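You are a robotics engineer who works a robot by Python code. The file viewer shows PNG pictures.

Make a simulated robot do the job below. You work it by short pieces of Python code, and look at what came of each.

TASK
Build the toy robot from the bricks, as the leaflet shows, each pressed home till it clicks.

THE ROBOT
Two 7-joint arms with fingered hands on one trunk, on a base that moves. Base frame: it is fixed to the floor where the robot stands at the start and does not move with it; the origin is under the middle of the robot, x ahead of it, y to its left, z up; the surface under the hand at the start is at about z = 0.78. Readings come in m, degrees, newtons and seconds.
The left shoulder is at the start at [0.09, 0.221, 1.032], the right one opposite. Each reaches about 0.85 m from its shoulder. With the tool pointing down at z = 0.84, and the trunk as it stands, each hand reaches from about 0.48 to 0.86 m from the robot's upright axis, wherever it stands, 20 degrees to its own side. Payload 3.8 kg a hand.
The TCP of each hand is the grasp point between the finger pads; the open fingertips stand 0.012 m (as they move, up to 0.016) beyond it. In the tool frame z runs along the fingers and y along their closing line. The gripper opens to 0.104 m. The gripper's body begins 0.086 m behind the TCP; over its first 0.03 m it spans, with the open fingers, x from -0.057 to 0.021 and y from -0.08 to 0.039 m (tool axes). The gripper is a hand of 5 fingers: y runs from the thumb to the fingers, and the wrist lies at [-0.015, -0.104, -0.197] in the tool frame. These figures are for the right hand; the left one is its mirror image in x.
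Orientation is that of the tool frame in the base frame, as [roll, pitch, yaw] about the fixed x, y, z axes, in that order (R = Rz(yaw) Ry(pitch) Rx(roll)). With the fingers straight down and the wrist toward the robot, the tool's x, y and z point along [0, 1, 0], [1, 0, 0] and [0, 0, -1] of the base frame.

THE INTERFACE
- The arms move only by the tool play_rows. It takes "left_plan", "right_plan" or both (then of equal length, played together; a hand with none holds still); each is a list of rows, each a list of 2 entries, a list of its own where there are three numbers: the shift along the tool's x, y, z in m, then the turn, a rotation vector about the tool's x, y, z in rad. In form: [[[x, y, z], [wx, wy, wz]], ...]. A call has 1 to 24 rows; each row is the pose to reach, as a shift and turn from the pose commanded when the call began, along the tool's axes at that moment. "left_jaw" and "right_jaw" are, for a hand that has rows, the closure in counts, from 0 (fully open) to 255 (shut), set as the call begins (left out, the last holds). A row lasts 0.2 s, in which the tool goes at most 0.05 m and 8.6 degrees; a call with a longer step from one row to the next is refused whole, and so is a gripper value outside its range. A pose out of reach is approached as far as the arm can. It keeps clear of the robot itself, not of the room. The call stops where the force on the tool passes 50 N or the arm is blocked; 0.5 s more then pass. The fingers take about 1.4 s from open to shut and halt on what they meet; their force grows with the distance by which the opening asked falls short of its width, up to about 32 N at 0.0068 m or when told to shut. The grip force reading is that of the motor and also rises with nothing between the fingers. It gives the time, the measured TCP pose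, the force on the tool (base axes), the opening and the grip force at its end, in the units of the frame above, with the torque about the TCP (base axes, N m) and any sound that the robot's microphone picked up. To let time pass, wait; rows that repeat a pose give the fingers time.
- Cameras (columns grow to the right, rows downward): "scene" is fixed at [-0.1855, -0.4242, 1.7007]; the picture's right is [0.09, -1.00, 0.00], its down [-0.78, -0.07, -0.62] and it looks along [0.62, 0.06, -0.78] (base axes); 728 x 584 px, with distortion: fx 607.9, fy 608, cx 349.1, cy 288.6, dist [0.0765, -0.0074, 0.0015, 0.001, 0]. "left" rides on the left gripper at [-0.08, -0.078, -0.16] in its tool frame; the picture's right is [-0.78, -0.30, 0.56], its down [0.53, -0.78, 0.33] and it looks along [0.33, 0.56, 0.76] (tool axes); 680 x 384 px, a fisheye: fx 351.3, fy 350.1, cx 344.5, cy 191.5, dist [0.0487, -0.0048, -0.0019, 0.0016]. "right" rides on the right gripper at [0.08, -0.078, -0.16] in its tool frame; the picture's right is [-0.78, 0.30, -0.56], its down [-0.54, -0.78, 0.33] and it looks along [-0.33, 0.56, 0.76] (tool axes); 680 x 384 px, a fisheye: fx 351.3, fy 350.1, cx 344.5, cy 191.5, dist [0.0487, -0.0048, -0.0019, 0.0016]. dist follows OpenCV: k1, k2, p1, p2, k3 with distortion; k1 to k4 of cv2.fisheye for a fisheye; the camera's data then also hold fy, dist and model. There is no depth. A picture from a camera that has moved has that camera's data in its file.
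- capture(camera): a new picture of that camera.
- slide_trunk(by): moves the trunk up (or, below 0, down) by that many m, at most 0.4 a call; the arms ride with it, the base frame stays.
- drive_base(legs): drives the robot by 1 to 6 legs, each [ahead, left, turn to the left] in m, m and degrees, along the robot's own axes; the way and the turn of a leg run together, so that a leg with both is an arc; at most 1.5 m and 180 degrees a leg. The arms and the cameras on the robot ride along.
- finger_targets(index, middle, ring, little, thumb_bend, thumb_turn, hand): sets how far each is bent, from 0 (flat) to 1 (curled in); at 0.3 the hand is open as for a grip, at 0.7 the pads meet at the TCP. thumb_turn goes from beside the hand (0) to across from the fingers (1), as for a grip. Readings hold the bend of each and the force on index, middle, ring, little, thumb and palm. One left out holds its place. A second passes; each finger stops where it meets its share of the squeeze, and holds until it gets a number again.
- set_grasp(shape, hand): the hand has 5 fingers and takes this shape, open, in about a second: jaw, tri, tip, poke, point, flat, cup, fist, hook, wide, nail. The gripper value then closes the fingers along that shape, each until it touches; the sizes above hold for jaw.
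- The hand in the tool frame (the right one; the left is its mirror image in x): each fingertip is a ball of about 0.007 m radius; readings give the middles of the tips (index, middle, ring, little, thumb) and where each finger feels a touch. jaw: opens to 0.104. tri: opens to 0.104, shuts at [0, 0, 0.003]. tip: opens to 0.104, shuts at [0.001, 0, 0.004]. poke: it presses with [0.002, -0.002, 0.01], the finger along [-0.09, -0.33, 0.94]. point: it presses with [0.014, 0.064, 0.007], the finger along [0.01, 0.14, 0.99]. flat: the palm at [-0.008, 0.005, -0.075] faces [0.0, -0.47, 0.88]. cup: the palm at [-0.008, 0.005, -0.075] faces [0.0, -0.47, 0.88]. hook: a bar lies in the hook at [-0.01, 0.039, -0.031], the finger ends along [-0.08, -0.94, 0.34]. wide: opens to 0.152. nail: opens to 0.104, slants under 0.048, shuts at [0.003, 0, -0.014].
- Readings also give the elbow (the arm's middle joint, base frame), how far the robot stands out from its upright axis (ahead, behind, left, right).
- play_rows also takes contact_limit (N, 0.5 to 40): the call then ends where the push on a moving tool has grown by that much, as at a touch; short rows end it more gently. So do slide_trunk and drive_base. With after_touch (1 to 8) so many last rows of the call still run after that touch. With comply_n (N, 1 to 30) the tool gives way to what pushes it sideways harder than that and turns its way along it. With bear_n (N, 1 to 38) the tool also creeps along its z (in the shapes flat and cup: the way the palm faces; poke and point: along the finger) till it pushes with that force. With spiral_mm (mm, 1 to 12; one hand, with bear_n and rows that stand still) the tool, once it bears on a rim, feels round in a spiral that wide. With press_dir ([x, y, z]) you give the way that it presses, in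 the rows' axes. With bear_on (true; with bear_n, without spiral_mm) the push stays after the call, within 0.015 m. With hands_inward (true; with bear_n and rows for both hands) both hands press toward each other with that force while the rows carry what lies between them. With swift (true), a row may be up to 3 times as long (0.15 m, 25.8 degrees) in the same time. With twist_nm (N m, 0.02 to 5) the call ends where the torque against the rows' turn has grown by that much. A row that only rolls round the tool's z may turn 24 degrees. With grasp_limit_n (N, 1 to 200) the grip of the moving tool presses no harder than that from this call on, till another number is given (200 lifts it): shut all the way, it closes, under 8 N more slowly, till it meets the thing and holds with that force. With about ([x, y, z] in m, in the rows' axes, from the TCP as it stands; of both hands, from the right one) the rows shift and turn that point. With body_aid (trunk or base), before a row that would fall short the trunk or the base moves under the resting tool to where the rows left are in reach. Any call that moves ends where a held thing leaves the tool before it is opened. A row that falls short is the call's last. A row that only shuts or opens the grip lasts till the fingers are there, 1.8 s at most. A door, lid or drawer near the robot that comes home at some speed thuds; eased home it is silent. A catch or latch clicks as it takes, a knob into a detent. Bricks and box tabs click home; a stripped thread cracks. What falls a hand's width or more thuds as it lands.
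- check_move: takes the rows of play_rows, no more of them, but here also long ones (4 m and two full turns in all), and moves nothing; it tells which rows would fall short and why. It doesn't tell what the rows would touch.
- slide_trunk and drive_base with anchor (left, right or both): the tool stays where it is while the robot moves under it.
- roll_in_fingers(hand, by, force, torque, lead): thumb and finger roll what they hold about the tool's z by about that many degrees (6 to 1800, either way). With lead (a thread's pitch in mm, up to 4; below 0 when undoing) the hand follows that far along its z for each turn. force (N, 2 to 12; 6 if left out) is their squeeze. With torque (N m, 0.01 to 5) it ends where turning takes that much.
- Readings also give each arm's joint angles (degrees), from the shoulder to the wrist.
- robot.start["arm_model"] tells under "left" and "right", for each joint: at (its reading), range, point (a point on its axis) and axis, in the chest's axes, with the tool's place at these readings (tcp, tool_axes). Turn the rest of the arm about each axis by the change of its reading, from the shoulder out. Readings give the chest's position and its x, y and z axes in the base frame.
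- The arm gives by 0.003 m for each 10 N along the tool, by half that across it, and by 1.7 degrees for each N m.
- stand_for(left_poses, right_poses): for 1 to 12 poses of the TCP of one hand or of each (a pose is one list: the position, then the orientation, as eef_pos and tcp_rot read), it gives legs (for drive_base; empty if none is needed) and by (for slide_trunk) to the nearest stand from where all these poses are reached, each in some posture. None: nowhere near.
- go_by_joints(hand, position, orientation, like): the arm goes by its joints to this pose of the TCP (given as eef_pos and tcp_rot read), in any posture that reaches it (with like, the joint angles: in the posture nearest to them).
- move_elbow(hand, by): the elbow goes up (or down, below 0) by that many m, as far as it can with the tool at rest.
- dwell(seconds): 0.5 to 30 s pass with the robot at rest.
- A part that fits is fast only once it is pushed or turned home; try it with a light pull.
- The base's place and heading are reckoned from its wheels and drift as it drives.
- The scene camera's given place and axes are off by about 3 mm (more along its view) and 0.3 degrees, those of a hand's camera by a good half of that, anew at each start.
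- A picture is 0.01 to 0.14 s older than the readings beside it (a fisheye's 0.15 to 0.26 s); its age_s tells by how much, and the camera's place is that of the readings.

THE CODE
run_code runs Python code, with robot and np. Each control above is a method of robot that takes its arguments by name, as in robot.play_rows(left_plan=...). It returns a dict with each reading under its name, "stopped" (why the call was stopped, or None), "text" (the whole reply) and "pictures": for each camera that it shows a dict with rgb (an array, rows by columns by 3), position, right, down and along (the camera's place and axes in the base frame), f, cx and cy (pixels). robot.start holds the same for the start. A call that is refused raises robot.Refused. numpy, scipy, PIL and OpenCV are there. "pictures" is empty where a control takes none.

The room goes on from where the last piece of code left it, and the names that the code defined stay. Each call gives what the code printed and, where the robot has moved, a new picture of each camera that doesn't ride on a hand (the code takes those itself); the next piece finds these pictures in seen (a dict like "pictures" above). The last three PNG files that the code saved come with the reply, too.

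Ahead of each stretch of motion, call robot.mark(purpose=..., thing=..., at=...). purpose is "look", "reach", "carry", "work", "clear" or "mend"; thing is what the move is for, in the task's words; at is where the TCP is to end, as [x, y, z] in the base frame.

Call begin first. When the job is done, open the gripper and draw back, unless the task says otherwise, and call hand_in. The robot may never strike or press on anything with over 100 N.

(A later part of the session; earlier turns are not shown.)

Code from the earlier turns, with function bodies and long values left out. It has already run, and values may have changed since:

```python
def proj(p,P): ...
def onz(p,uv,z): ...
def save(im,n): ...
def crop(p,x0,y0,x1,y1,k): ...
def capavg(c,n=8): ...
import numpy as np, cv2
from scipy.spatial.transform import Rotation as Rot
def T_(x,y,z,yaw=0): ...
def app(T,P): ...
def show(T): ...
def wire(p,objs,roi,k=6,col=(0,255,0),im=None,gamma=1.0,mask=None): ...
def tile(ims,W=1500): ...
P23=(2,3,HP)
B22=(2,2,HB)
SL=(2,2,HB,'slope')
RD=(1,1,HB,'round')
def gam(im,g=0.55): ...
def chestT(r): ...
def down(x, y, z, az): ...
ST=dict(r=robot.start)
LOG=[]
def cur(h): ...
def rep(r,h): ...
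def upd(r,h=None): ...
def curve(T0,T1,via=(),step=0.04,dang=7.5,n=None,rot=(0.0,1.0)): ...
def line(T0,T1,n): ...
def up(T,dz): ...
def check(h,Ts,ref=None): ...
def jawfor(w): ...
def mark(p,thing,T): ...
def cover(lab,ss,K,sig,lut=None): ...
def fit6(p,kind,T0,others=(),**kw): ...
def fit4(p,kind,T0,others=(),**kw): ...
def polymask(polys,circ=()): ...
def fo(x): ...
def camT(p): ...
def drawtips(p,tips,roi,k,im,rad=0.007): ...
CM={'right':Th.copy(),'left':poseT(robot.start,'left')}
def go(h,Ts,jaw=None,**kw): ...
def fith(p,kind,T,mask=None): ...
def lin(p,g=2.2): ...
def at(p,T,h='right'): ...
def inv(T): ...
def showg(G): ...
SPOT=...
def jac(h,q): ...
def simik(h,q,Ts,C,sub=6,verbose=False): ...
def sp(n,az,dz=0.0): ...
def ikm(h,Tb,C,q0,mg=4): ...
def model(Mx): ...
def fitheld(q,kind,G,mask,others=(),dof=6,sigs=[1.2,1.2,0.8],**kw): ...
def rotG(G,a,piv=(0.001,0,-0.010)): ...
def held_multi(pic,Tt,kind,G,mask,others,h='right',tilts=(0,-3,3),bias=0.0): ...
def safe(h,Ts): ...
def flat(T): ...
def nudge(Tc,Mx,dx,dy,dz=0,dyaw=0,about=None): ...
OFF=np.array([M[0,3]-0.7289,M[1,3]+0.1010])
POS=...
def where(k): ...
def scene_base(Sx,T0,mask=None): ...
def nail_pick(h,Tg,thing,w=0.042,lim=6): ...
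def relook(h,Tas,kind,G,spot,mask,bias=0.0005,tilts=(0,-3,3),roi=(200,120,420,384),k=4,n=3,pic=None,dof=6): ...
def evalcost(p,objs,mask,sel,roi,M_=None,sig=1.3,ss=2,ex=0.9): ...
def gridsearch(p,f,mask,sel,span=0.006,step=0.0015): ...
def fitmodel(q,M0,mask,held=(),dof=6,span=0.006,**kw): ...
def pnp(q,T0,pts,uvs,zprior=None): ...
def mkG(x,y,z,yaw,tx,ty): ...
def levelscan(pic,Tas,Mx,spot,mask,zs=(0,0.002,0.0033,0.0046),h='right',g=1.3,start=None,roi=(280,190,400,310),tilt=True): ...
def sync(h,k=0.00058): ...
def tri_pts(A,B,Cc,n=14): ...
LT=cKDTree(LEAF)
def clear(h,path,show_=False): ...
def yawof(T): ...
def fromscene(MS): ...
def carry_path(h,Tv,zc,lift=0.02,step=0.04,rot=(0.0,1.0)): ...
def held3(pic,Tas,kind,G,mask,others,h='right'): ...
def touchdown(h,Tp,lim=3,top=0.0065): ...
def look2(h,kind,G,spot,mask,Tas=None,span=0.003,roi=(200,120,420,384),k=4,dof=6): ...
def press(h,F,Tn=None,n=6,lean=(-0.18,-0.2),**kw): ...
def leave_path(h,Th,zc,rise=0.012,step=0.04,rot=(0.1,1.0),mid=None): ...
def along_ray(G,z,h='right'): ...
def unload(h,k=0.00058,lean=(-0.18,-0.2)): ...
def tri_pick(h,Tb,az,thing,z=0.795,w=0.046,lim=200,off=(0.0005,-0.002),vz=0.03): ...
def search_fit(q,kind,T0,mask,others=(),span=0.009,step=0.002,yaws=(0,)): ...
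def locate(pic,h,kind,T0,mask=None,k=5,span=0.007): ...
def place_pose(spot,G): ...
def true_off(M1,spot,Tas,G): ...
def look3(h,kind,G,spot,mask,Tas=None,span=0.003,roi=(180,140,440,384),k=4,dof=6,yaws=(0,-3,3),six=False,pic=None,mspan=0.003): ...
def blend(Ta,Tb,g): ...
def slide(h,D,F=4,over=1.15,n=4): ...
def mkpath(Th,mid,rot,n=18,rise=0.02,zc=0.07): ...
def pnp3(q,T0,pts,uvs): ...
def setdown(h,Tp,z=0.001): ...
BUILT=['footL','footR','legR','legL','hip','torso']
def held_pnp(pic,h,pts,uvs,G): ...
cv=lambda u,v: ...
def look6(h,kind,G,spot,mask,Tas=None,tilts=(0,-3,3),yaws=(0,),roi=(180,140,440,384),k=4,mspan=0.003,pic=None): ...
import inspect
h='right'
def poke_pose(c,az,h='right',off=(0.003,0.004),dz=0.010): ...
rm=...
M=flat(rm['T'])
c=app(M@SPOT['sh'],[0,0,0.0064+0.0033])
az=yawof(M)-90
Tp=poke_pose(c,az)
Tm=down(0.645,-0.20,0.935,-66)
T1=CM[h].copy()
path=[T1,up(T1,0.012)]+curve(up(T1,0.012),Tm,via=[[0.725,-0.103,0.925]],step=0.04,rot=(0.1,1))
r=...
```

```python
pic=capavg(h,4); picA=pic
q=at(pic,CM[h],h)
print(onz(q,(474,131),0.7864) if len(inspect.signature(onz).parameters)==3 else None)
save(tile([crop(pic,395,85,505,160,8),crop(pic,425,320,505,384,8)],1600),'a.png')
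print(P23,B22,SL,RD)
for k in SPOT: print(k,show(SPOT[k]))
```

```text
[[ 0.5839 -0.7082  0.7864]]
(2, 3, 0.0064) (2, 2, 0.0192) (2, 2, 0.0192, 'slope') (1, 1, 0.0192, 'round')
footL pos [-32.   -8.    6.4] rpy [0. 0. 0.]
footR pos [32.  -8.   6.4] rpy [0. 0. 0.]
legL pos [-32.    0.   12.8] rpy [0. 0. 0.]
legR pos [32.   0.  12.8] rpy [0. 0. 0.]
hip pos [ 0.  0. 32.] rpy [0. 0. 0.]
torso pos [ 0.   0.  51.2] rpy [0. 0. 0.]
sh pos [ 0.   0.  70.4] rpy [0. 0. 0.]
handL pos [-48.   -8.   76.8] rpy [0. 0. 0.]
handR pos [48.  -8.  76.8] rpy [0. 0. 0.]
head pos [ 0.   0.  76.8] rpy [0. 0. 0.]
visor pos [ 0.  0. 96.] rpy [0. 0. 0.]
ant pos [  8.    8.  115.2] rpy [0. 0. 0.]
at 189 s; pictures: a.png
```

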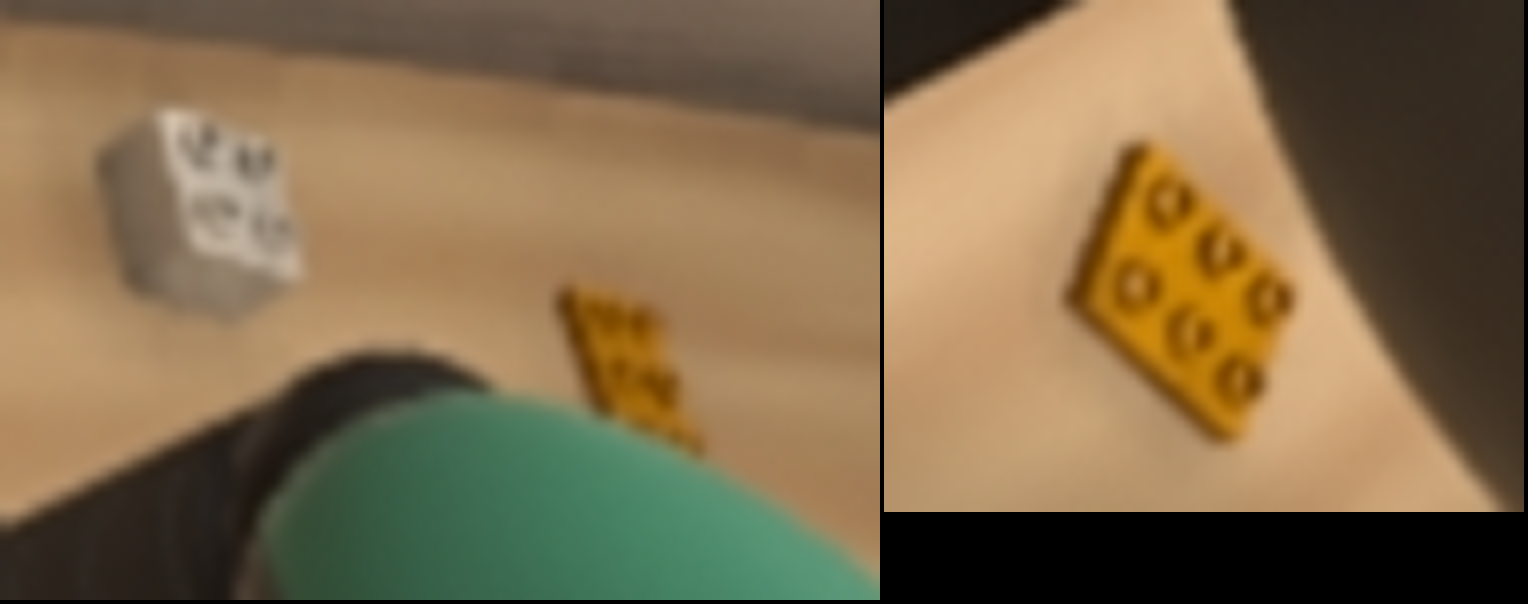

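```python
MK_A=polymask([[(352,185),(365,158),(425,135),(445,127),(483,142),(530,178),(600,240),(680,250),(680,384),(500,384),(478,355),(465,312),(345,368),(285,378),(288,335),(358,300),(372,235),(383,195)]])
P=onz(q,np.array([(395+572/8,85+287/8),(395+662/8,85+295/8),(395+704/8,85+452/8)]),0.7864); print(P, np.degrees(np.arctan2(*(P[2]-P[1])[1::-1])), np.linalg.norm(P[2]-P[1]))
ims=[]
a0=np.degrees(np.arctan2(*(P[2]-P[1])[1::-1]))
rB=search_fit(q,P23,T_((P[0,0]+P[2,0])/2,(P[0,1]+P[2,1])/2,0.78,a0+90),MK_A,span=0.006,yaws=(0,-6,6)); print('yelB',show(rB['T']),rB['rms']); ims.append(wire(q,rB['objs'],(455,110,495,150),12,gamma=0.6))
rW=search_fit(q,B22,where('white'),MK_A,span=0.012,yaws=(0,-6,6)); print('white',show(rW['T']),rW['rms']); ims.append(wire(q,rW['objs'],(400,90,440,130),12,gamma=0.6))
rA=search_fit(q,P23,where('yelA'),MK_A,span=0.012,yaws=(0,)); print('yelA',show(rA['T']),rA['rms'],show(where('yelA'))); ims.append(wire(q,rA['objs'],(442,336,482,376),12,gamma=0.6))
rm=fitmodel(q,M,MK_A,span=0.004,dof=4); print(show(rm['T']),rm['rms'])
save(tile(ims,1500),'a.png'); save(wire(q,model(rm['T']),(0,190,220,350),5,gamma=0.6),'b.png')
```

```text
[[ 0.6084 -0.7054  0.7864]
 [ 0.5902 -0.7446  0.7864]
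 [ 0.556  -0.7161  0.7864]] 140.20056067861637 0.04449525702287277
yelB pos [ 581.84 -706.73  780.  ] rpy [   0.      0.   -122.59] 4.3463799808364225
white pos [ 675.94 -579.68  780.  ] rpy [ 0.    0.   54.36] 6.726927530318433
yelA pos [ 378.43 -356.81  780.  ] rpy [ 0.   0.  98.9] 7.4510062820298995 pos [ 385.87 -346.63  780.  ] rpy [ 0.   0.  98.9]
pos [ 732.54 -102.47  782.13] rpy [ 0.    0.   57.29] 9.522392987756902
at 189 s; pictures: a.png, b.png
```

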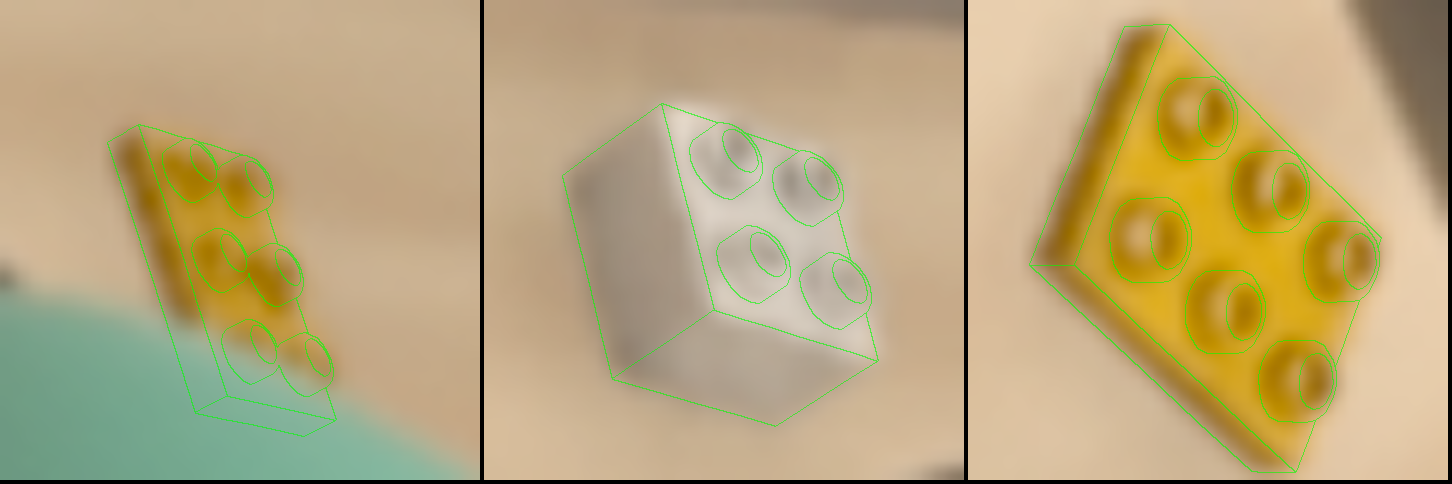

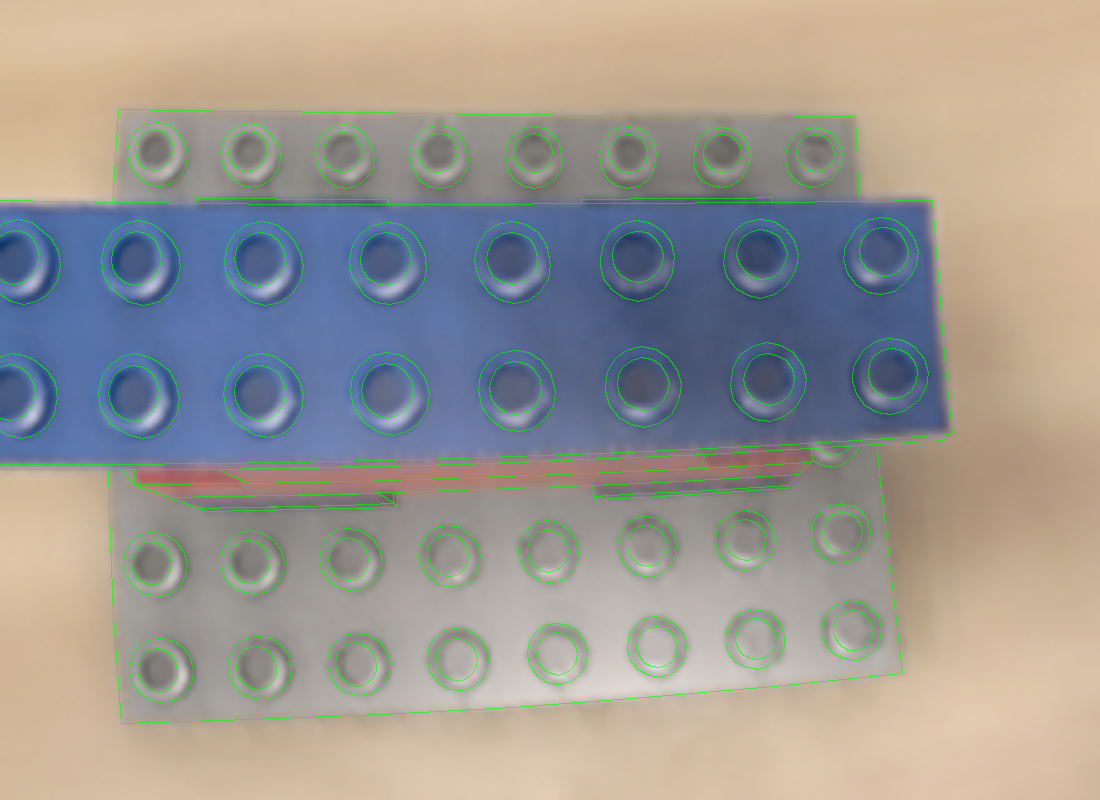

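```python
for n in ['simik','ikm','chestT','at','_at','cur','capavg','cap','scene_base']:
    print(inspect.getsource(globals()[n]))
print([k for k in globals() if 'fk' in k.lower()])
am=robot.start['arm_model']
for s in ['left','right']:
    print(s,am[s])
seenset=set()
for l in LOG:
    key=tuple(np.round(l['trunk travel left (down, up)'],2))+tuple(np.round(l['robot x, y, heading'],1))
    if key not in seenset:
        seenset.add(key); print(l['trunk travel left (down, up)'],l['robot x, y, heading'],l['chest position'],l['chest axes'],l['stands out'])
print(ST['r']['left_joint angles'],ST['r']['left_eef_pos'],ST['r']['left_tcp_rot'],ST['r']['right_joint angles'])
```

```text
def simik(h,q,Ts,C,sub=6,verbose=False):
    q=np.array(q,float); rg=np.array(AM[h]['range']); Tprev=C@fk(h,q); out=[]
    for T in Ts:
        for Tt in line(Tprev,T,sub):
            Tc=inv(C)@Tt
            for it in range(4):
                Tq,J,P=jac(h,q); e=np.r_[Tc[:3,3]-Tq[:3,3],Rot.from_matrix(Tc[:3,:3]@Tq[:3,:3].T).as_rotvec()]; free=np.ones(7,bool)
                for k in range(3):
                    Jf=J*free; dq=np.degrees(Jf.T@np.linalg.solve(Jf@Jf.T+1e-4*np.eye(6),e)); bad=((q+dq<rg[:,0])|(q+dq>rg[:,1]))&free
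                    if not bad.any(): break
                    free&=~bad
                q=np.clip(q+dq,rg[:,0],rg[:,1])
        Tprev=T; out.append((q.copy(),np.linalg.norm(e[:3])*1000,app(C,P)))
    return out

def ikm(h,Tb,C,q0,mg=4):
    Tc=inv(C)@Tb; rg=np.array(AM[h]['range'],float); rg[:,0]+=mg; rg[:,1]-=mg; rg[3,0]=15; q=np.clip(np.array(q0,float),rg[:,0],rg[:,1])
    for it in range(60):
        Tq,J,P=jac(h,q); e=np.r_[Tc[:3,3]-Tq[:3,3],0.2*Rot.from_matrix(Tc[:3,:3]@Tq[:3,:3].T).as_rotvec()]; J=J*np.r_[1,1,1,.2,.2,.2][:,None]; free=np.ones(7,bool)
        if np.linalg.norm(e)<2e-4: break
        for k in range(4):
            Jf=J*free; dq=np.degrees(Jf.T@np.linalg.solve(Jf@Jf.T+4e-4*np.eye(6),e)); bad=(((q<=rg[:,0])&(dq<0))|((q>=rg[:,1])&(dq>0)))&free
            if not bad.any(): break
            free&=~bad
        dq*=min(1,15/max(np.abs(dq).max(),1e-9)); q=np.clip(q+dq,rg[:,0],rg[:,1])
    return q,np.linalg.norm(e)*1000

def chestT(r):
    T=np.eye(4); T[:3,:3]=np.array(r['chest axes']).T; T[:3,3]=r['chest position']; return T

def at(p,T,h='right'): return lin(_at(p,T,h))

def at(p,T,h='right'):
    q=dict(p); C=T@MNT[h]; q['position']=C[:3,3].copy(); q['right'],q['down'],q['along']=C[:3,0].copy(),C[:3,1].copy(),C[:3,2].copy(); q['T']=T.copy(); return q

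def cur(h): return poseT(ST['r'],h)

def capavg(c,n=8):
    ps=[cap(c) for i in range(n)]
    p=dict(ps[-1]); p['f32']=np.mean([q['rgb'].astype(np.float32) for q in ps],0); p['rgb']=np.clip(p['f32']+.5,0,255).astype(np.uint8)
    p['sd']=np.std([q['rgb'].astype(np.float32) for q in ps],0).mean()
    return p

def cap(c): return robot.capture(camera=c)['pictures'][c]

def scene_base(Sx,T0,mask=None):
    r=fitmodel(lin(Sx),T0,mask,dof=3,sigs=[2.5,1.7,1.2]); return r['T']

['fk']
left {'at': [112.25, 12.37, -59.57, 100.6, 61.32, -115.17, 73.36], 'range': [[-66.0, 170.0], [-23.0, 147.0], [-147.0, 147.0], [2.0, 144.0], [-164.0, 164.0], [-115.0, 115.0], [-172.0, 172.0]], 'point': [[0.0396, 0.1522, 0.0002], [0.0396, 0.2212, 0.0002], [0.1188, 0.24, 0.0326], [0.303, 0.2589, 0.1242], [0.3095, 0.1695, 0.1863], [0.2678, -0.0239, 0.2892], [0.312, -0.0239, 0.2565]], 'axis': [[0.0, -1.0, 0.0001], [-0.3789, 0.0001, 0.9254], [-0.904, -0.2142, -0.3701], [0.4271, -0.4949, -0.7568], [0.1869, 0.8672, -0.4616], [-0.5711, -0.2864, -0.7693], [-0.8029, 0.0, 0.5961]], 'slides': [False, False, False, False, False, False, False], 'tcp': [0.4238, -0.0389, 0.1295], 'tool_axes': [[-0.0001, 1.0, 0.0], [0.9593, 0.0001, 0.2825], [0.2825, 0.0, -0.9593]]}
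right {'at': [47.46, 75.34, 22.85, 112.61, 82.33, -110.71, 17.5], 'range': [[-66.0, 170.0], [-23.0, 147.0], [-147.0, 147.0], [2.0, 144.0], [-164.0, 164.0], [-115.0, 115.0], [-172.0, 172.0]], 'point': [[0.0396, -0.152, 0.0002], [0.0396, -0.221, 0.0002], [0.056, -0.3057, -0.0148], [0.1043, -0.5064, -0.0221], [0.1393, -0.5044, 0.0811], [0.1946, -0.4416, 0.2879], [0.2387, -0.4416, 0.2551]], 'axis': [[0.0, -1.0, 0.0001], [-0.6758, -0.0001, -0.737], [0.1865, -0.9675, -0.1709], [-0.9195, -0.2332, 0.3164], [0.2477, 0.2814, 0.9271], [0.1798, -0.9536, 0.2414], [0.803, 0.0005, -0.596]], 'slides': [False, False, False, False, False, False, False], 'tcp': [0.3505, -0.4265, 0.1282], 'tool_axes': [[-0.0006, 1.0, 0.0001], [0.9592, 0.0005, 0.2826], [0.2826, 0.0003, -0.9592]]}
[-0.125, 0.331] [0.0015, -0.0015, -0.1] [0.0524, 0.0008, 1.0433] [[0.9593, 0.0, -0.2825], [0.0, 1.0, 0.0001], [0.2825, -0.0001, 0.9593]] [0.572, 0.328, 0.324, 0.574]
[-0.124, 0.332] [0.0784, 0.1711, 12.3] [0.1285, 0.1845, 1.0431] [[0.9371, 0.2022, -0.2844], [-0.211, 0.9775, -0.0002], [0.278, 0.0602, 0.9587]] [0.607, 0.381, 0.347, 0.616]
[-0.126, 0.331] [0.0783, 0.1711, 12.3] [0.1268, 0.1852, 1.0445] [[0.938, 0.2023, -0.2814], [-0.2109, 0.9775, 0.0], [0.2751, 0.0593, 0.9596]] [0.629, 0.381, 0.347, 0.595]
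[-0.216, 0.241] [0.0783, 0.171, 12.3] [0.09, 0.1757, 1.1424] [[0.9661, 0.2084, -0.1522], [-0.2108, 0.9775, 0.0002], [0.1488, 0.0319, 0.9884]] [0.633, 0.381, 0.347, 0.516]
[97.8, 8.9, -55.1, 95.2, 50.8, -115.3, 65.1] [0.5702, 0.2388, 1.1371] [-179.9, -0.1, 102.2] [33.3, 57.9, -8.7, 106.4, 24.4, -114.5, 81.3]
at 189 s; pictures: none, as the robot has not moved
```

```python
S=capavg('scene',4)
im=gam(S['rgb'],0.5) if 'gam' in globals() else S['rgb']
im=np.ascontiguousarray(cv2.resize(im[330:584,0:420],None,fx=3.5,fy=3.5,interpolation=cv2.INTER_CUBIC))
def dr(P,col):
    uv=proj(S,np.array(P,float)); uv=(uv-[0,330]+0.5)*3.5
    cv2.polylines(im,[uv.astype(np.int32)],False,col,1,cv2.LINE_AA)
a=np.radians(np.arange(0,361,5))
for z,col in [(0.1,(255,0,0)),(0.25,(0,255,255))]:
    dr(np.c_[0.078+0.3*np.cos(a),0.171+0.3*np.sin(a),z+0*a],col)
def dt2(d,t): return np.array([0.905*d+0.426*t,-0.426*d+0.905*t])
for z,col in [(0,(255,255,0)),(0.78,(0,255,0))]:
    dr([[*dt2(0.27,t),z] for t in np.linspace(-0.8,0.7,20)],col)
save(im,'a.png')
S0=robot.start['pictures']['scene']; save(cv2.resize(gam(S0['rgb'],0.5)[330:584,0:420],None,fx=3.5,fy=3.5,interpolation=cv2.INTER_CUBIC),'b.png')
```

```text
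at 191 s; pictures: a.png, b.png
```

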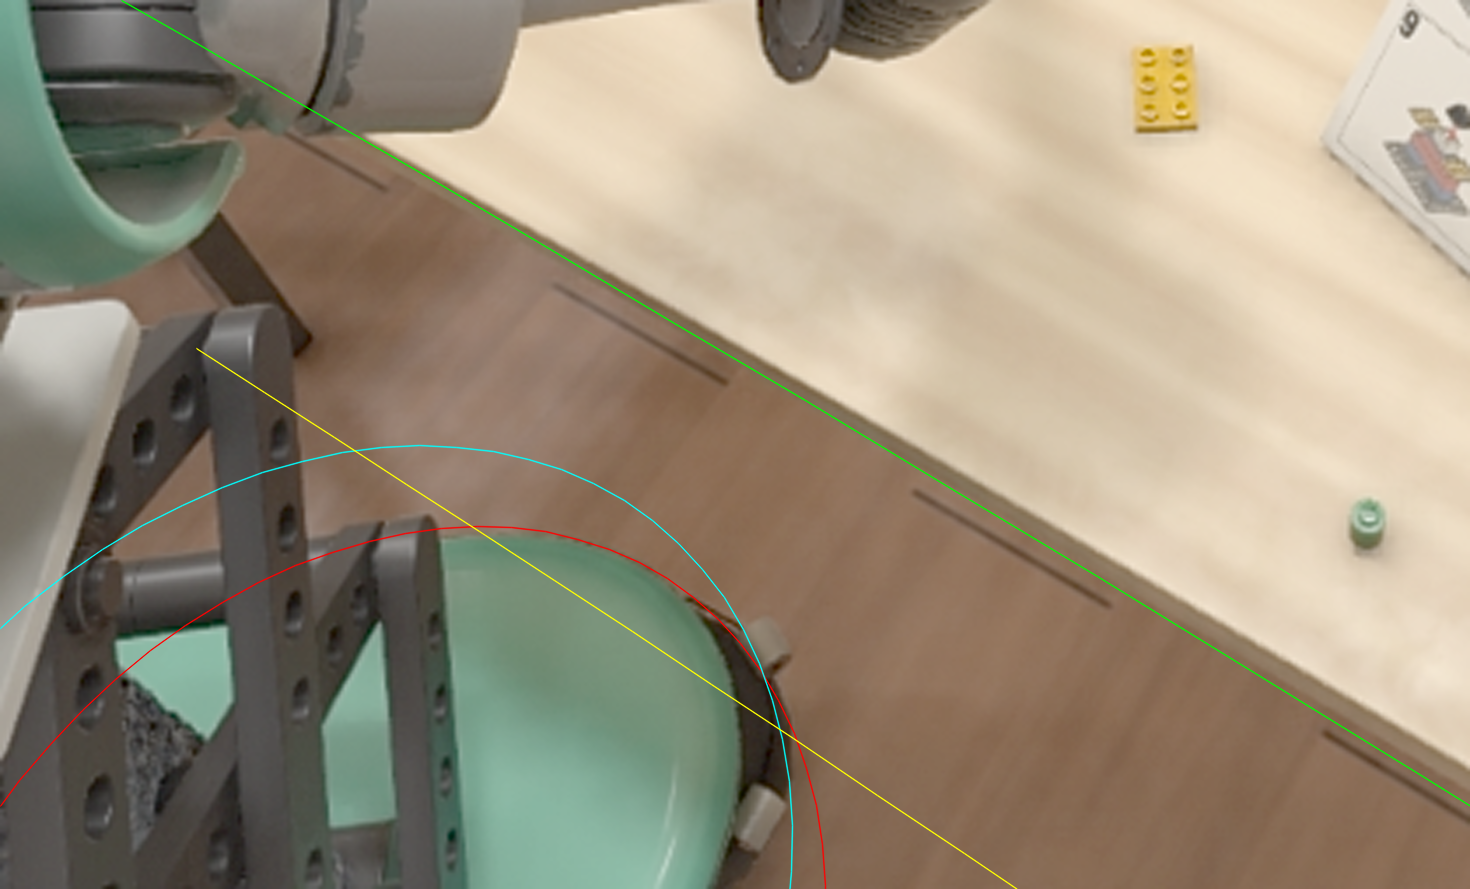

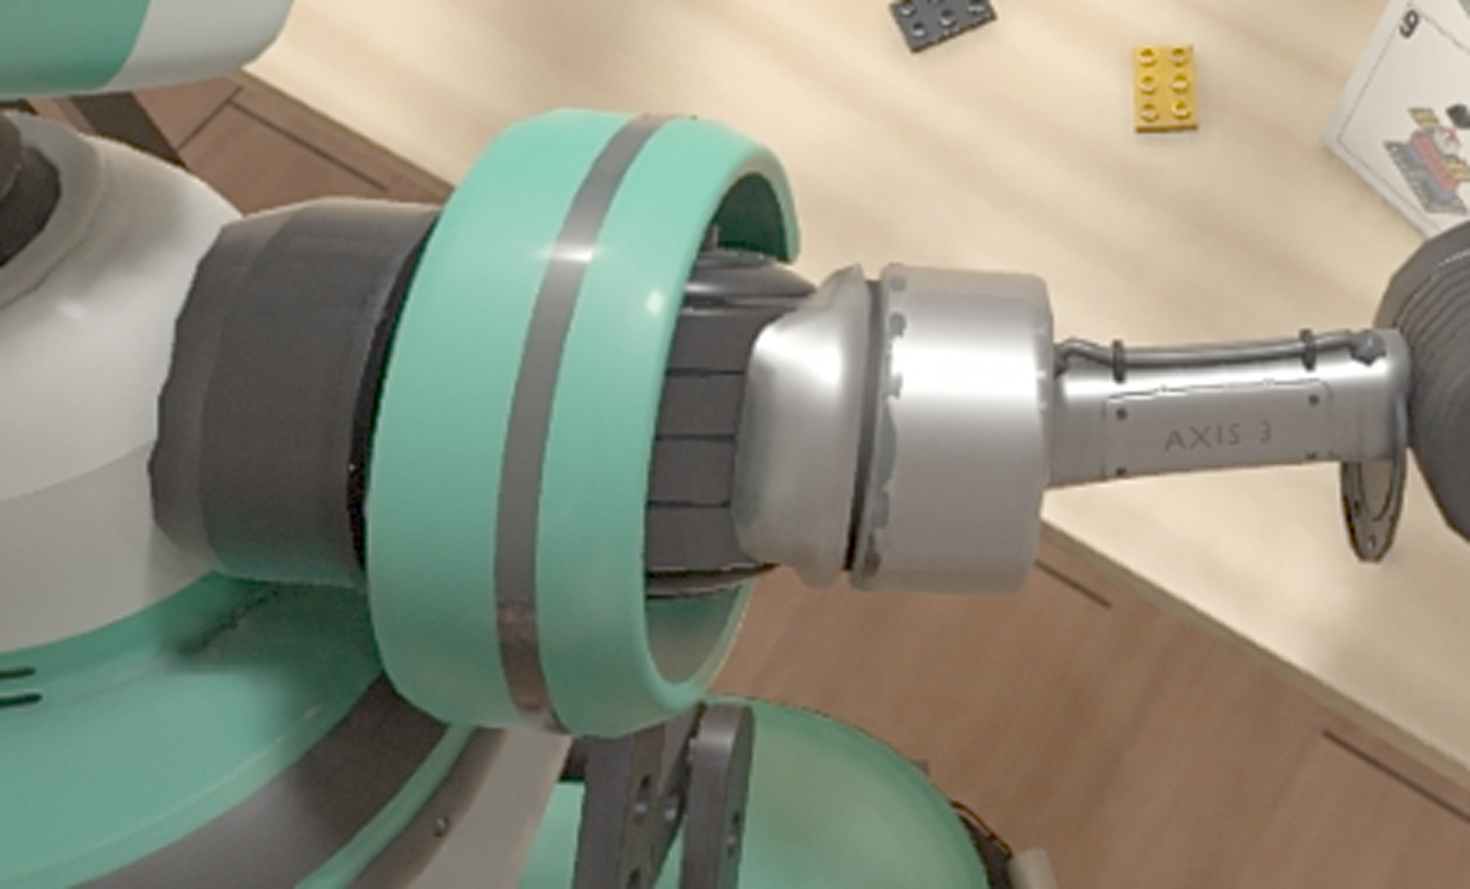

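```python
POS['yelB']=(0.583-OFF[0],-0.699-OFF[1],57.4); POS['white']=(0.676-OFF[0],-0.572-OFF[1],54.4); POS['yelA']=(0.383-OFF[0],-0.350-OFF[1],98.9)
def chest_at(x,y,hd,tr):
    fw=np.interp(tr,[-0.09,0,0.09,0.2],[0.085,0.051,0.012,-0.02]); z=np.interp(tr,[-0.09,0,0.09,0.2],[0.945,1.043,1.142,1.26]); b=np.interp(tr,[-0.09,0,0.09,0.2],[24,16.4,8.7,0])
    C=T_(x,y,0,hd)@T_(fw,0,z); C[:3,:3]=C[:3,:3]@Rot.from_euler('y',b,degrees=True).as_matrix(); return C
def clr(h,q,C,T):
    P=app(C,jac(h,q)[2]); S_,E_,W_=P[1],P[3],P[5]; sg=-1 if h=='left' else 1
    items=[(S_+(E_-S_)*t,0.06) for t in np.linspace(0.3,1,5)]+[(E_+(W_-E_)*t,0.045) for t in np.linspace(0,1,8)]+[(E_,0.07),(W_,0.065),(app(T,[-0.015*sg,-0.05,-0.13]),0.055),(app(T,[-0.015*sg,-0.01,-0.08]),0.055),(app(T,[0.08*sg,-0.078,-0.165]),0.03)]
    dl=min(LT.query(p)[0]-rad for p,rad in items)
    dt=min(np.hypot(max(p[2]-0.78,0),max(0.27-(0.905*p[0]-0.426*p[1]),0))-rad for p,rad in items[:15])
    return dl,dt,E_
seeds=[[40,48,-22,95,24,-86,63],[60,30,-40,60,30,-80,60],[70,60,0,50,0,-80,70],[50,70,20,50,-20,-60,90]]
import time; t0=time.time()
for hh in ['left','right']:
  for tr in [0,0.09]:
    for t in [0.1,0,-0.1,-0.2,-0.3]:
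        row=[]
        for hd in [15,0,-25,-45,-65,-85]:
            C=chest_at(*dt2(0,t),hd,tr); T=down(0.583,-0.699,0.773,-122.6); best=(-9,99)
            for s in seeds[1:3]:
                q,e=ikm(hh,T,C,s,mg=2)
                sc=clr(hh,q,C,T)[0]
                if (e<2 and (best[1]>=2 or sc>best[0])) or (best[1]>=2 and e<best[1]): best=(sc,e)
            row.append(f'{best[0]*100:4.0f}/{best[1]:3.0f}')
        print(hh,tr,t,' '.join(row))
print(time.time()-t0)
```

```text
left 0 0.1 -900/ 99 -900/ 99 -900/ 99 -900/ 99 -900/ 99    2/ 87
left 0 0 -900/ 99 -900/ 99 -900/ 99 -900/ 99    2/ 94    3/ 51
left 0 -0.1 -900/ 99 -900/ 99 -900/ 99 -900/ 99    2/ 60    1/ 23
left 0 -0.2 -900/ 99 -900/ 99 -900/ 99    0/ 83    0/ 35   -2/  6
left 0 -0.3 -900/ 99 -900/ 99 -900/ 99   -2/ 63   -3/ 21   -4/  0
left 0.09 0.1 -900/ 99 -900/ 99 -900/ 99 -900/ 99 -900/ 99 -900/ 99
left 0.09 0 -900/ 99 -900/ 99 -900/ 99 -900/ 99 -900/ 99    2/ 87
left 0.09 -0.1 -900/ 99 -900/ 99 -900/ 99 -900/ 99 -900/ 99    1/ 56
left 0.09 -0.2 -900/ 99 -900/ 99 -900/ 99 -900/ 99   -0/ 72   -1/ 35
left 0.09 -0.3 -900/ 99 -900/ 99 -900/ 99 -900/ 99   -3/ 55   -3/ 25
right 0 0.1    1/ 34   -1/ 44   -4/ 91 -900/ 99 -900/ 99 -900/ 99
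right 0 0   -2/ 11   -3/ 27   -4/ 79 -900/ 99 -900/ 99 -900/ 99
right 0 -0.1   -3/  0   -4/ 20   -4/ 78 -900/ 99 -900/ 99 -900/ 99
right 0 -0.2   -4/  0   -4/ 23   -4/ 86 -900/ 99 -900/ 99 -900/ 99
right 0 -0.3   -4/  5   -4/ 37 -900/ 99 -900/ 99 -900/ 99 -900/ 99
right 0.09 0.1   -1/ 60   -2/ 78 -900/ 99 -900/ 99 -900/ 99 -900/ 99
right 0.09 0   -3/ 39   -4/ 61 -900/ 99 -900/ 99 -900/ 99 -900/ 99
right 0.09 -0.1   -3/ 29   -4/ 56 -900/ 99 -900/ 99 -900/ 99 -900/ 99
right 0.09 -0.2   -4/ 29   -4/ 60 -900/ 99 -900/ 99 -900/ 99 -900/ 99
right 0.09 -0.3   -4/ 40   -4/ 73 -900/ 99 -900/ 99 -900/ 99 -900/ 99
15.581533193588257
at 191 s; pictures: none, as the robot has not moved
```

```python
def pl(T): return [float(a) for a in T[:3,3]]+[float(a) for a in Rot.from_matrix(T[:3,:3]).as_euler('xyz',degrees=True)]
def after(legs):
    x,y,hd=ST['r']['robot x, y, heading']
    for a,l,tn in legs:
        n=50
        for i in range(n):
            hm=np.radians(hd+tn/n/2); x+=(a*np.cos(hm)-l*np.sin(hm))/n; y+=(a*np.sin(hm)+l*np.cos(hm))/n; hd+=tn/n
    return round(0.905*x-0.426*y,3),round(0.426*x+0.905*y,3),round(hd,1)
for hh in ['right','left']:
    for T in [down(0.583,-0.699,0.773,-122.6),down(0.583,-0.699,0.773,57.4),down(0.676,-0.572,0.795,-35.6),down(*dt2(0.88,0.0),0.78,155),down(*dt2(1.0,0.0),0.85,-25),down(*dt2(1.1,0.0),0.85,-25),down(*dt2(1.2,0.0),0.85,-25)]:
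        try:
            o=robot.stand_for(**{hh+'_poses':[pl(T)]})
            print(hh,np.round(T[:3,3],2),o.get('legs'),o.get('by'),after(o['legs']) if o.get('legs') else None, '|',o['text'][:200] if not o.get('legs') else '')
        except Exception as e: print('ERR',e)
print(o.keys(),o['text'])
```

```text
right [ 0.58 -0.7   0.77] [[-0.075, -0.3, 0.0]] -0.1 (np.float64(0.121), np.float64(-0.096), 12.3) | 
right [ 0.58 -0.7   0.77] [[-0.075, -0.375, 0.0]] -0.1 (np.float64(0.167), np.float64(-0.155), 12.3) | 
right [ 0.68 -0.57  0.8 ] [[0.0, -0.15, 0.0]] -0.1 (np.float64(0.089), np.float64(0.069), 12.3) | 
right [ 0.8  -0.37  0.78] [[1.05, -0.825, 0.0], [0.0, 0.0, -15.0]] 0.0 (np.float64(1.334), np.float64(0.173), -2.7) | 
right [ 0.9  -0.43  0.85] [[0.15, -0.075, 0.0]] -0.1 (np.float64(0.163), np.float64(0.22), 12.3) | 
right [ 1.   -0.47  0.85] [[1.05, -0.825, 0.0], [0.0, 0.0, -15.0]] 0.0 (np.float64(1.334), np.float64(0.173), -2.7) | 
right [ 1.09 -0.51  0.85] [[1.05, -0.825, 0.0]] 0.0 (np.float64(1.334), np.float64(0.173), 12.3) | 
left [ 0.58 -0.7   0.77] [[-0.225, -0.525, 0.0], [0.0, 0.0, -90.0]] -0.1 (np.float64(0.139), np.float64(-0.365), -77.7) | 
left [ 0.58 -0.7   0.77] [[-0.225, -0.525, 0.0], [0.0, 0.0, -90.0]] -0.1 (np.float64(0.139), np.float64(-0.365), -77.7) | 
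left [ 0.68 -0.57  0.8 ] [[-0.075, -0.375, 0.0], [0.0, 0.0, -60.0]] -0.1 (np.float64(0.167), np.float64(-0.155), -47.7) | 
left [ 0.8  -0.37  0.78] [[1.05, -0.825, 0.0]] 0.0 (np.float64(1.334), np.float64(0.173), 12.3) | 
left [ 0.9  -0.43  0.85] [[0.0, -0.225, 0.0], [0.0, 0.0, -90.0]] -0.1 (np.float64(0.135), np.float64(0.01), -77.7) | 
left [ 1.   -0.47  0.85] [[1.05, -0.825, 0.0]] 0.0 (np.float64(1.334), np.float64(0.173), 12.3) | 
left [ 1.09 -0.51  0.85] [[1.05, -0.825, 0.0]] 0.0 (np.float64(1.334), np.float64(0.173), 12.3) | 
dict_keys(['stopped', 'text', 'legs', 'by', 'pictures']) legs: [[1.05, -0.825, 0.0]]
by: 0.0
at 195 s; pictures: scene
```

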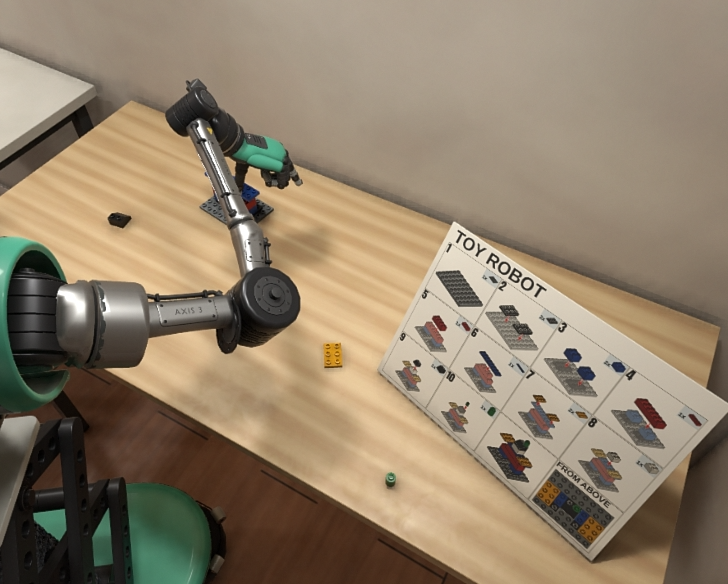

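```python
def tiltT(T,ax,ay=0):  # tilt about tool x, tool y (deg), about the TCP
    R=np.eye(4); R[:3,:3]=Rot.from_rotvec(np.radians([ax,ay,0])).as_matrix(); return T@R
def best_ik(hh,T,C,ss):
    best=(-0.99,99,0,None)
    for s in ss:
        q,e=ikm(hh,T,C,s,mg=2); sc,dt,E_=clr(hh,q,C,T)
        if (e<2 and (best[1]>=2 or sc>best[0])) or (best[1]>=2 and e<best[1]): best=(sc,e,dt,q)
    return best
t0=time.time()
for hh,hds in [('right',[45,30,15,0,-15]),('left',[-25,-45,-65,-85])]:
  for d in [0.12]:
    for tr in [0,-0.06]:
      for t in [0.2,0.1,0,-0.1,-0.2]:
        row=[]
        for hd in hds:
            b=best_ik(hh,down(0.583,-0.699,0.773,-122.6),chest_at(*dt2(d,t),hd,tr),seeds[1:4])
            row.append(f'{b[0]*100:4.0f}/{b[1]:3.0f}')
        print(hh,d,tr,t,' '.join(row))
print(time.time()-t0)
print(LT.data.min(0),LT.data.max(0),len(LT.data))
```

```text
right 0.12 0 0.2    5/ 39    5/ 11    4/  0    2/  0    1/ 14
right 0.12 0 0.1    5/  0    3/  0   -0/  0   -2/  0   -2/  0
right 0.12 0 0    3/  0   -1/  0   -4/  0   -3/  0   -4/  0
right 0.12 0 -0.1   -2/  0   -4/  0   -4/  0   -4/  0   -4/  0
right 0.12 0 -0.2   -4/  0   -5/  0   -6/  0   -5/  0   -4/  0
right 0.12 -0.06 0.2    5/ 43    6/ 11    4/  0    2/  0    2/  0
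right 0.12 -0.06 0.1    5/  0    4/  0   -1/  0   -4/  0   -4/  0
right 0.12 -0.06 0    4/  0   -1/  0   -1/  0   -3/  0   -4/  0
right 0.12 -0.06 -0.1    1/  0    1/  0   -1/  0   -4/  0   -5/  0
right 0.12 -0.06 -0.2    1/  0   -2/  0   -4/  0   -6/  0   -5/  0
left 0.12 0 0.2  -99/ 99  -99/ 99  -99/ 99    5/ 69
left 0.12 0 0.1  -99/ 99  -99/ 99    5/ 71    5/ 20
left 0.12 0 0  -99/ 99    4/ 82    5/ 25    5/  0
left 0.12 0 -0.1  -99/ 99    4/ 40    5/  0    5/  0
left 0.12 0 -0.2    2/ 64    3/  8    5/  0    5/  0
left 0.12 -0.06 0.2  -99/ 99  -99/ 99  -99/ 99    5/ 51
left 0.12 -0.06 0.1  -99/ 99  -99/ 99    5/ 53    5/  4
left 0.12 -0.06 0  -99/ 99    5/ 64    5/  8    5/  0
left 0.12 -0.06 -0.1    5/ 93    5/ 23    5/  0    5/  0
left 0.12 -0.06 -0.2    3/ 48    5/  0    5/  0    5/  0
7.937655448913574
[ 0.0898 -0.8716  0.783 ] [ 0.521  -0.4197  1.0487] 2640
at 195 s; pictures: none, as the robot has not moved
```

```python
TA=where('yelA')
Th=down(TA[0,3],TA[1,3],0.83,98.9-180)
path=curve(CM[h],Th,via=[[0.52,-0.28,0.89],[TA[0,3]+0.02,TA[1,3]+0.01,0.865]],step=0.04)+[Th]
print(clear(h,path,True))
C=chestT(ST['r']); o=simik(h,ST['r'][h+'_joint angles'],path,C,sub=3); qh=o[-1][0]
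Tg=down(TA[0,3],TA[1,3],0.773,98.9-180)
G0=inv(down(0,0,0,0))@T_(0,0,0.0058,0)
for sp in ['handL','handR']:
    Tv=M@SPOT[sp]; Tv=down(Tv[0,3],Tv[1,3],Tv[2,3]+0.003,yawof(M))
    Tl=up(Tg,0.035)
    p2=line(Th,Tg,3)+line(Tg,Tl,3)+curve(Tl,Tv,via=[[Tl[0,3],Tl[1,3],0.88],[0.56,-0.22,0.90],[Tv[0,3],Tv[1,3],0.91]],n=22)
    o=simik(h,qh,p2,C,sub=3)
    for (qq,e,P),T in list(zip(o,p2))[::2]+[(o[-1],p2[-1])]:
        a=clr(h,qq,C,T); print(sp,np.round(qq),round(e,1),round(a[0],3),round(a[1],3),np.round(a[2],2))
```

```text
[  32.   59.   -7.  107.   25. -115.   81.] 0.0 [ 0.312 -0.255  1.005] 0.182 0.155
[  23.   61.   -1.  111.   27. -114.   83.] 0.0 [ 0.291 -0.268  1.006] 0.182 0.156
[   9.   62.   12.  116.   28. -113.   85.] 0.0 [ 0.258 -0.28   1.004] 0.188 0.154
[  -4.   59.   23.  121.   26. -113.   83.] 0.0 [ 0.225 -0.281  0.991] 0.201 0.141
[ -13.   53.   33.  125.   24. -112.   80.] 0.0 [ 0.191 -0.276  0.976] 0.173 0.126
[ -20.   47.   40.  128.   21. -111.   78.] 0.0 [ 0.157 -0.268  0.963] 0.146 0.114
[ -26.   41.   46.  131.   20. -109.   75.] 0.0 [ 0.123 -0.256  0.955] 0.12 0.112
[ -31.   35.   51.  133.   19. -105.   73.] 0.0 [ 0.09  -0.242  0.95 ] 0.098 0.12
[ -35.   30.   54.  134.   18. -101.   71.] 0.0 [ 0.059 -0.225  0.948] 0.079 0.137
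[-37.  26.  55. 134.  17. -98.  70.] 0.0 [ 0.04  -0.212  0.948] 0.068 0.151
[-38.  25.  55. 133.  16. -97.  70.] 0.0 [ 0.035 -0.208  0.948] 0.064 0.155
[-38.  25.  55. 133.  16. -97.  70.] 0.0 [ 0.035 -0.208  0.948] 0.064 0.155
12 rows; leaflet 0.064 table 0.112 short 0.0 end q [-38.  25.  55. 133.  16. -97.  70.]
True
handL [-38.  24.  52. 132.  14. -94.  71.] 0.0 0.057 0.149 [ 0.03 -0.2   0.95]
handL [-38.  22.  47. 128.  10. -88.  73.] 0.0 0.042 0.125 [ 0.03 -0.2   0.94]
handL [-38.  23.  50. 131.  13. -92.  72.] 0.0 0.051 0.143 [ 0.03 -0.2   0.95]
handL [-39.  24.  52. 132.  15. -93.  71.] 0.0 0.057 0.15 [ 0.03 -0.2   0.95]
handL [-41.  24.  57. 135.  20. -91.  64.] 0.0 0.066 0.165 [ 0.02 -0.21  0.96]
handL [-41.  28.  61. 137.  28. -89.  55.] 0.0 0.087 0.166 [ 0.03 -0.22  0.97]
handL [-40.  34.  61. 136.  36. -85.  45.] 0.0 0.115 0.157 [ 0.05 -0.24  0.97]
handL [-38.  41.  59. 133.  44. -80.  36.] 0.0 0.148 0.151 [ 0.08 -0.27  0.98]
handL [-35.  49.  55. 127.  53. -75.  25.] 0.0 0.186 0.153 [ 0.12 -0.28  1.  ]
handL [-31.  59.  49. 119.  63. -69.  13.] 0.0 0.212 0.172 [ 0.16 -0.3   1.02]
handL [-26.  71.  40. 108.  77. -61.  -1.] 0.0 0.203 0.21 [ 0.21 -0.31  1.06]
handL [-23.  92.  24.  94. 106. -47. -24.] 0.0 0.209 0.252 [ 0.27 -0.31  1.14]
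handL [-45. 110.  33.  79. 138. -44. -55.] 0.0 0.228 0.236 [ 0.34 -0.27  1.18]
handL [-55. 114.  38.  71. 147. -47. -68.] 0.0 0.232 0.215 [ 0.36 -0.26  1.17]
handL [-56. 114.  39.  70. 147. -48. -69.] 0.0 0.232 0.213 [ 0.36 -0.26  1.17]
handR [-38.  24.  52. 132.  14. -94.  71.] 0.0 0.057 0.149 [ 0.03 -0.2   0.95]
handR [-38.  22.  47. 128.  10. -88.  73.] 0.0 0.042 0.125 [ 0.03 -0.2   0.94]
handR [-38.  23.  50. 131.  13. -92.  72.] 0.0 0.051 0.143 [ 0.03 -0.2   0.95]
handR [-39.  24.  53. 132.  15. -93.  71.] 0.0 0.057 0.15 [ 0.03 -0.2   0.95]
handR [-40.  25.  57. 135.  20. -92.  64.] 0.0 0.069 0.165 [ 0.03 -0.21  0.96]
handR [-40.  30.  59. 137.  28. -91.  56.] 0.0 0.096 0.157 [ 0.04 -0.23  0.96]
handR [-37.  37.  57. 136.  35. -88.  49.] 0.0 0.133 0.146 [ 0.07 -0.25  0.97]
handR [-34.  46.  53. 132.  42. -83.  41.] 0.0 0.177 0.143 [ 0.11 -0.28  0.99]
handR [-30.  56.  47. 125.  50. -76.  33.] 0.0 0.227 0.159 [ 0.16 -0.29  1.01]
handR [-24.  68.  37. 116.  61. -66.  23.] 0.0 0.221 0.197 [ 0.21 -0.31  1.05]
handR [-19.  90.  22. 105.  82. -48.  10.] 0.0 0.226 0.254 [ 0.27 -0.31  1.13]
handR [-39. 111.  31.  89. 118. -35. -20.] 0.0 0.248 0.251 [ 0.33 -0.27  1.2 ]
handR [-59. 122.  46.  71. 138. -42. -48.] 0.0 0.257 0.237 [ 0.39 -0.23  1.18]
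handR [-65. 128.  46.  61. 150. -45. -63.] 0.0 0.271 0.216 [ 0.41 -0.2   1.17]
handR [-66. 129.  45.  60. 152. -46. -65.] 0.0 0.273 0.213 [ 0.41 -0.2   1.17]
at 197 s; pictures: scene
```

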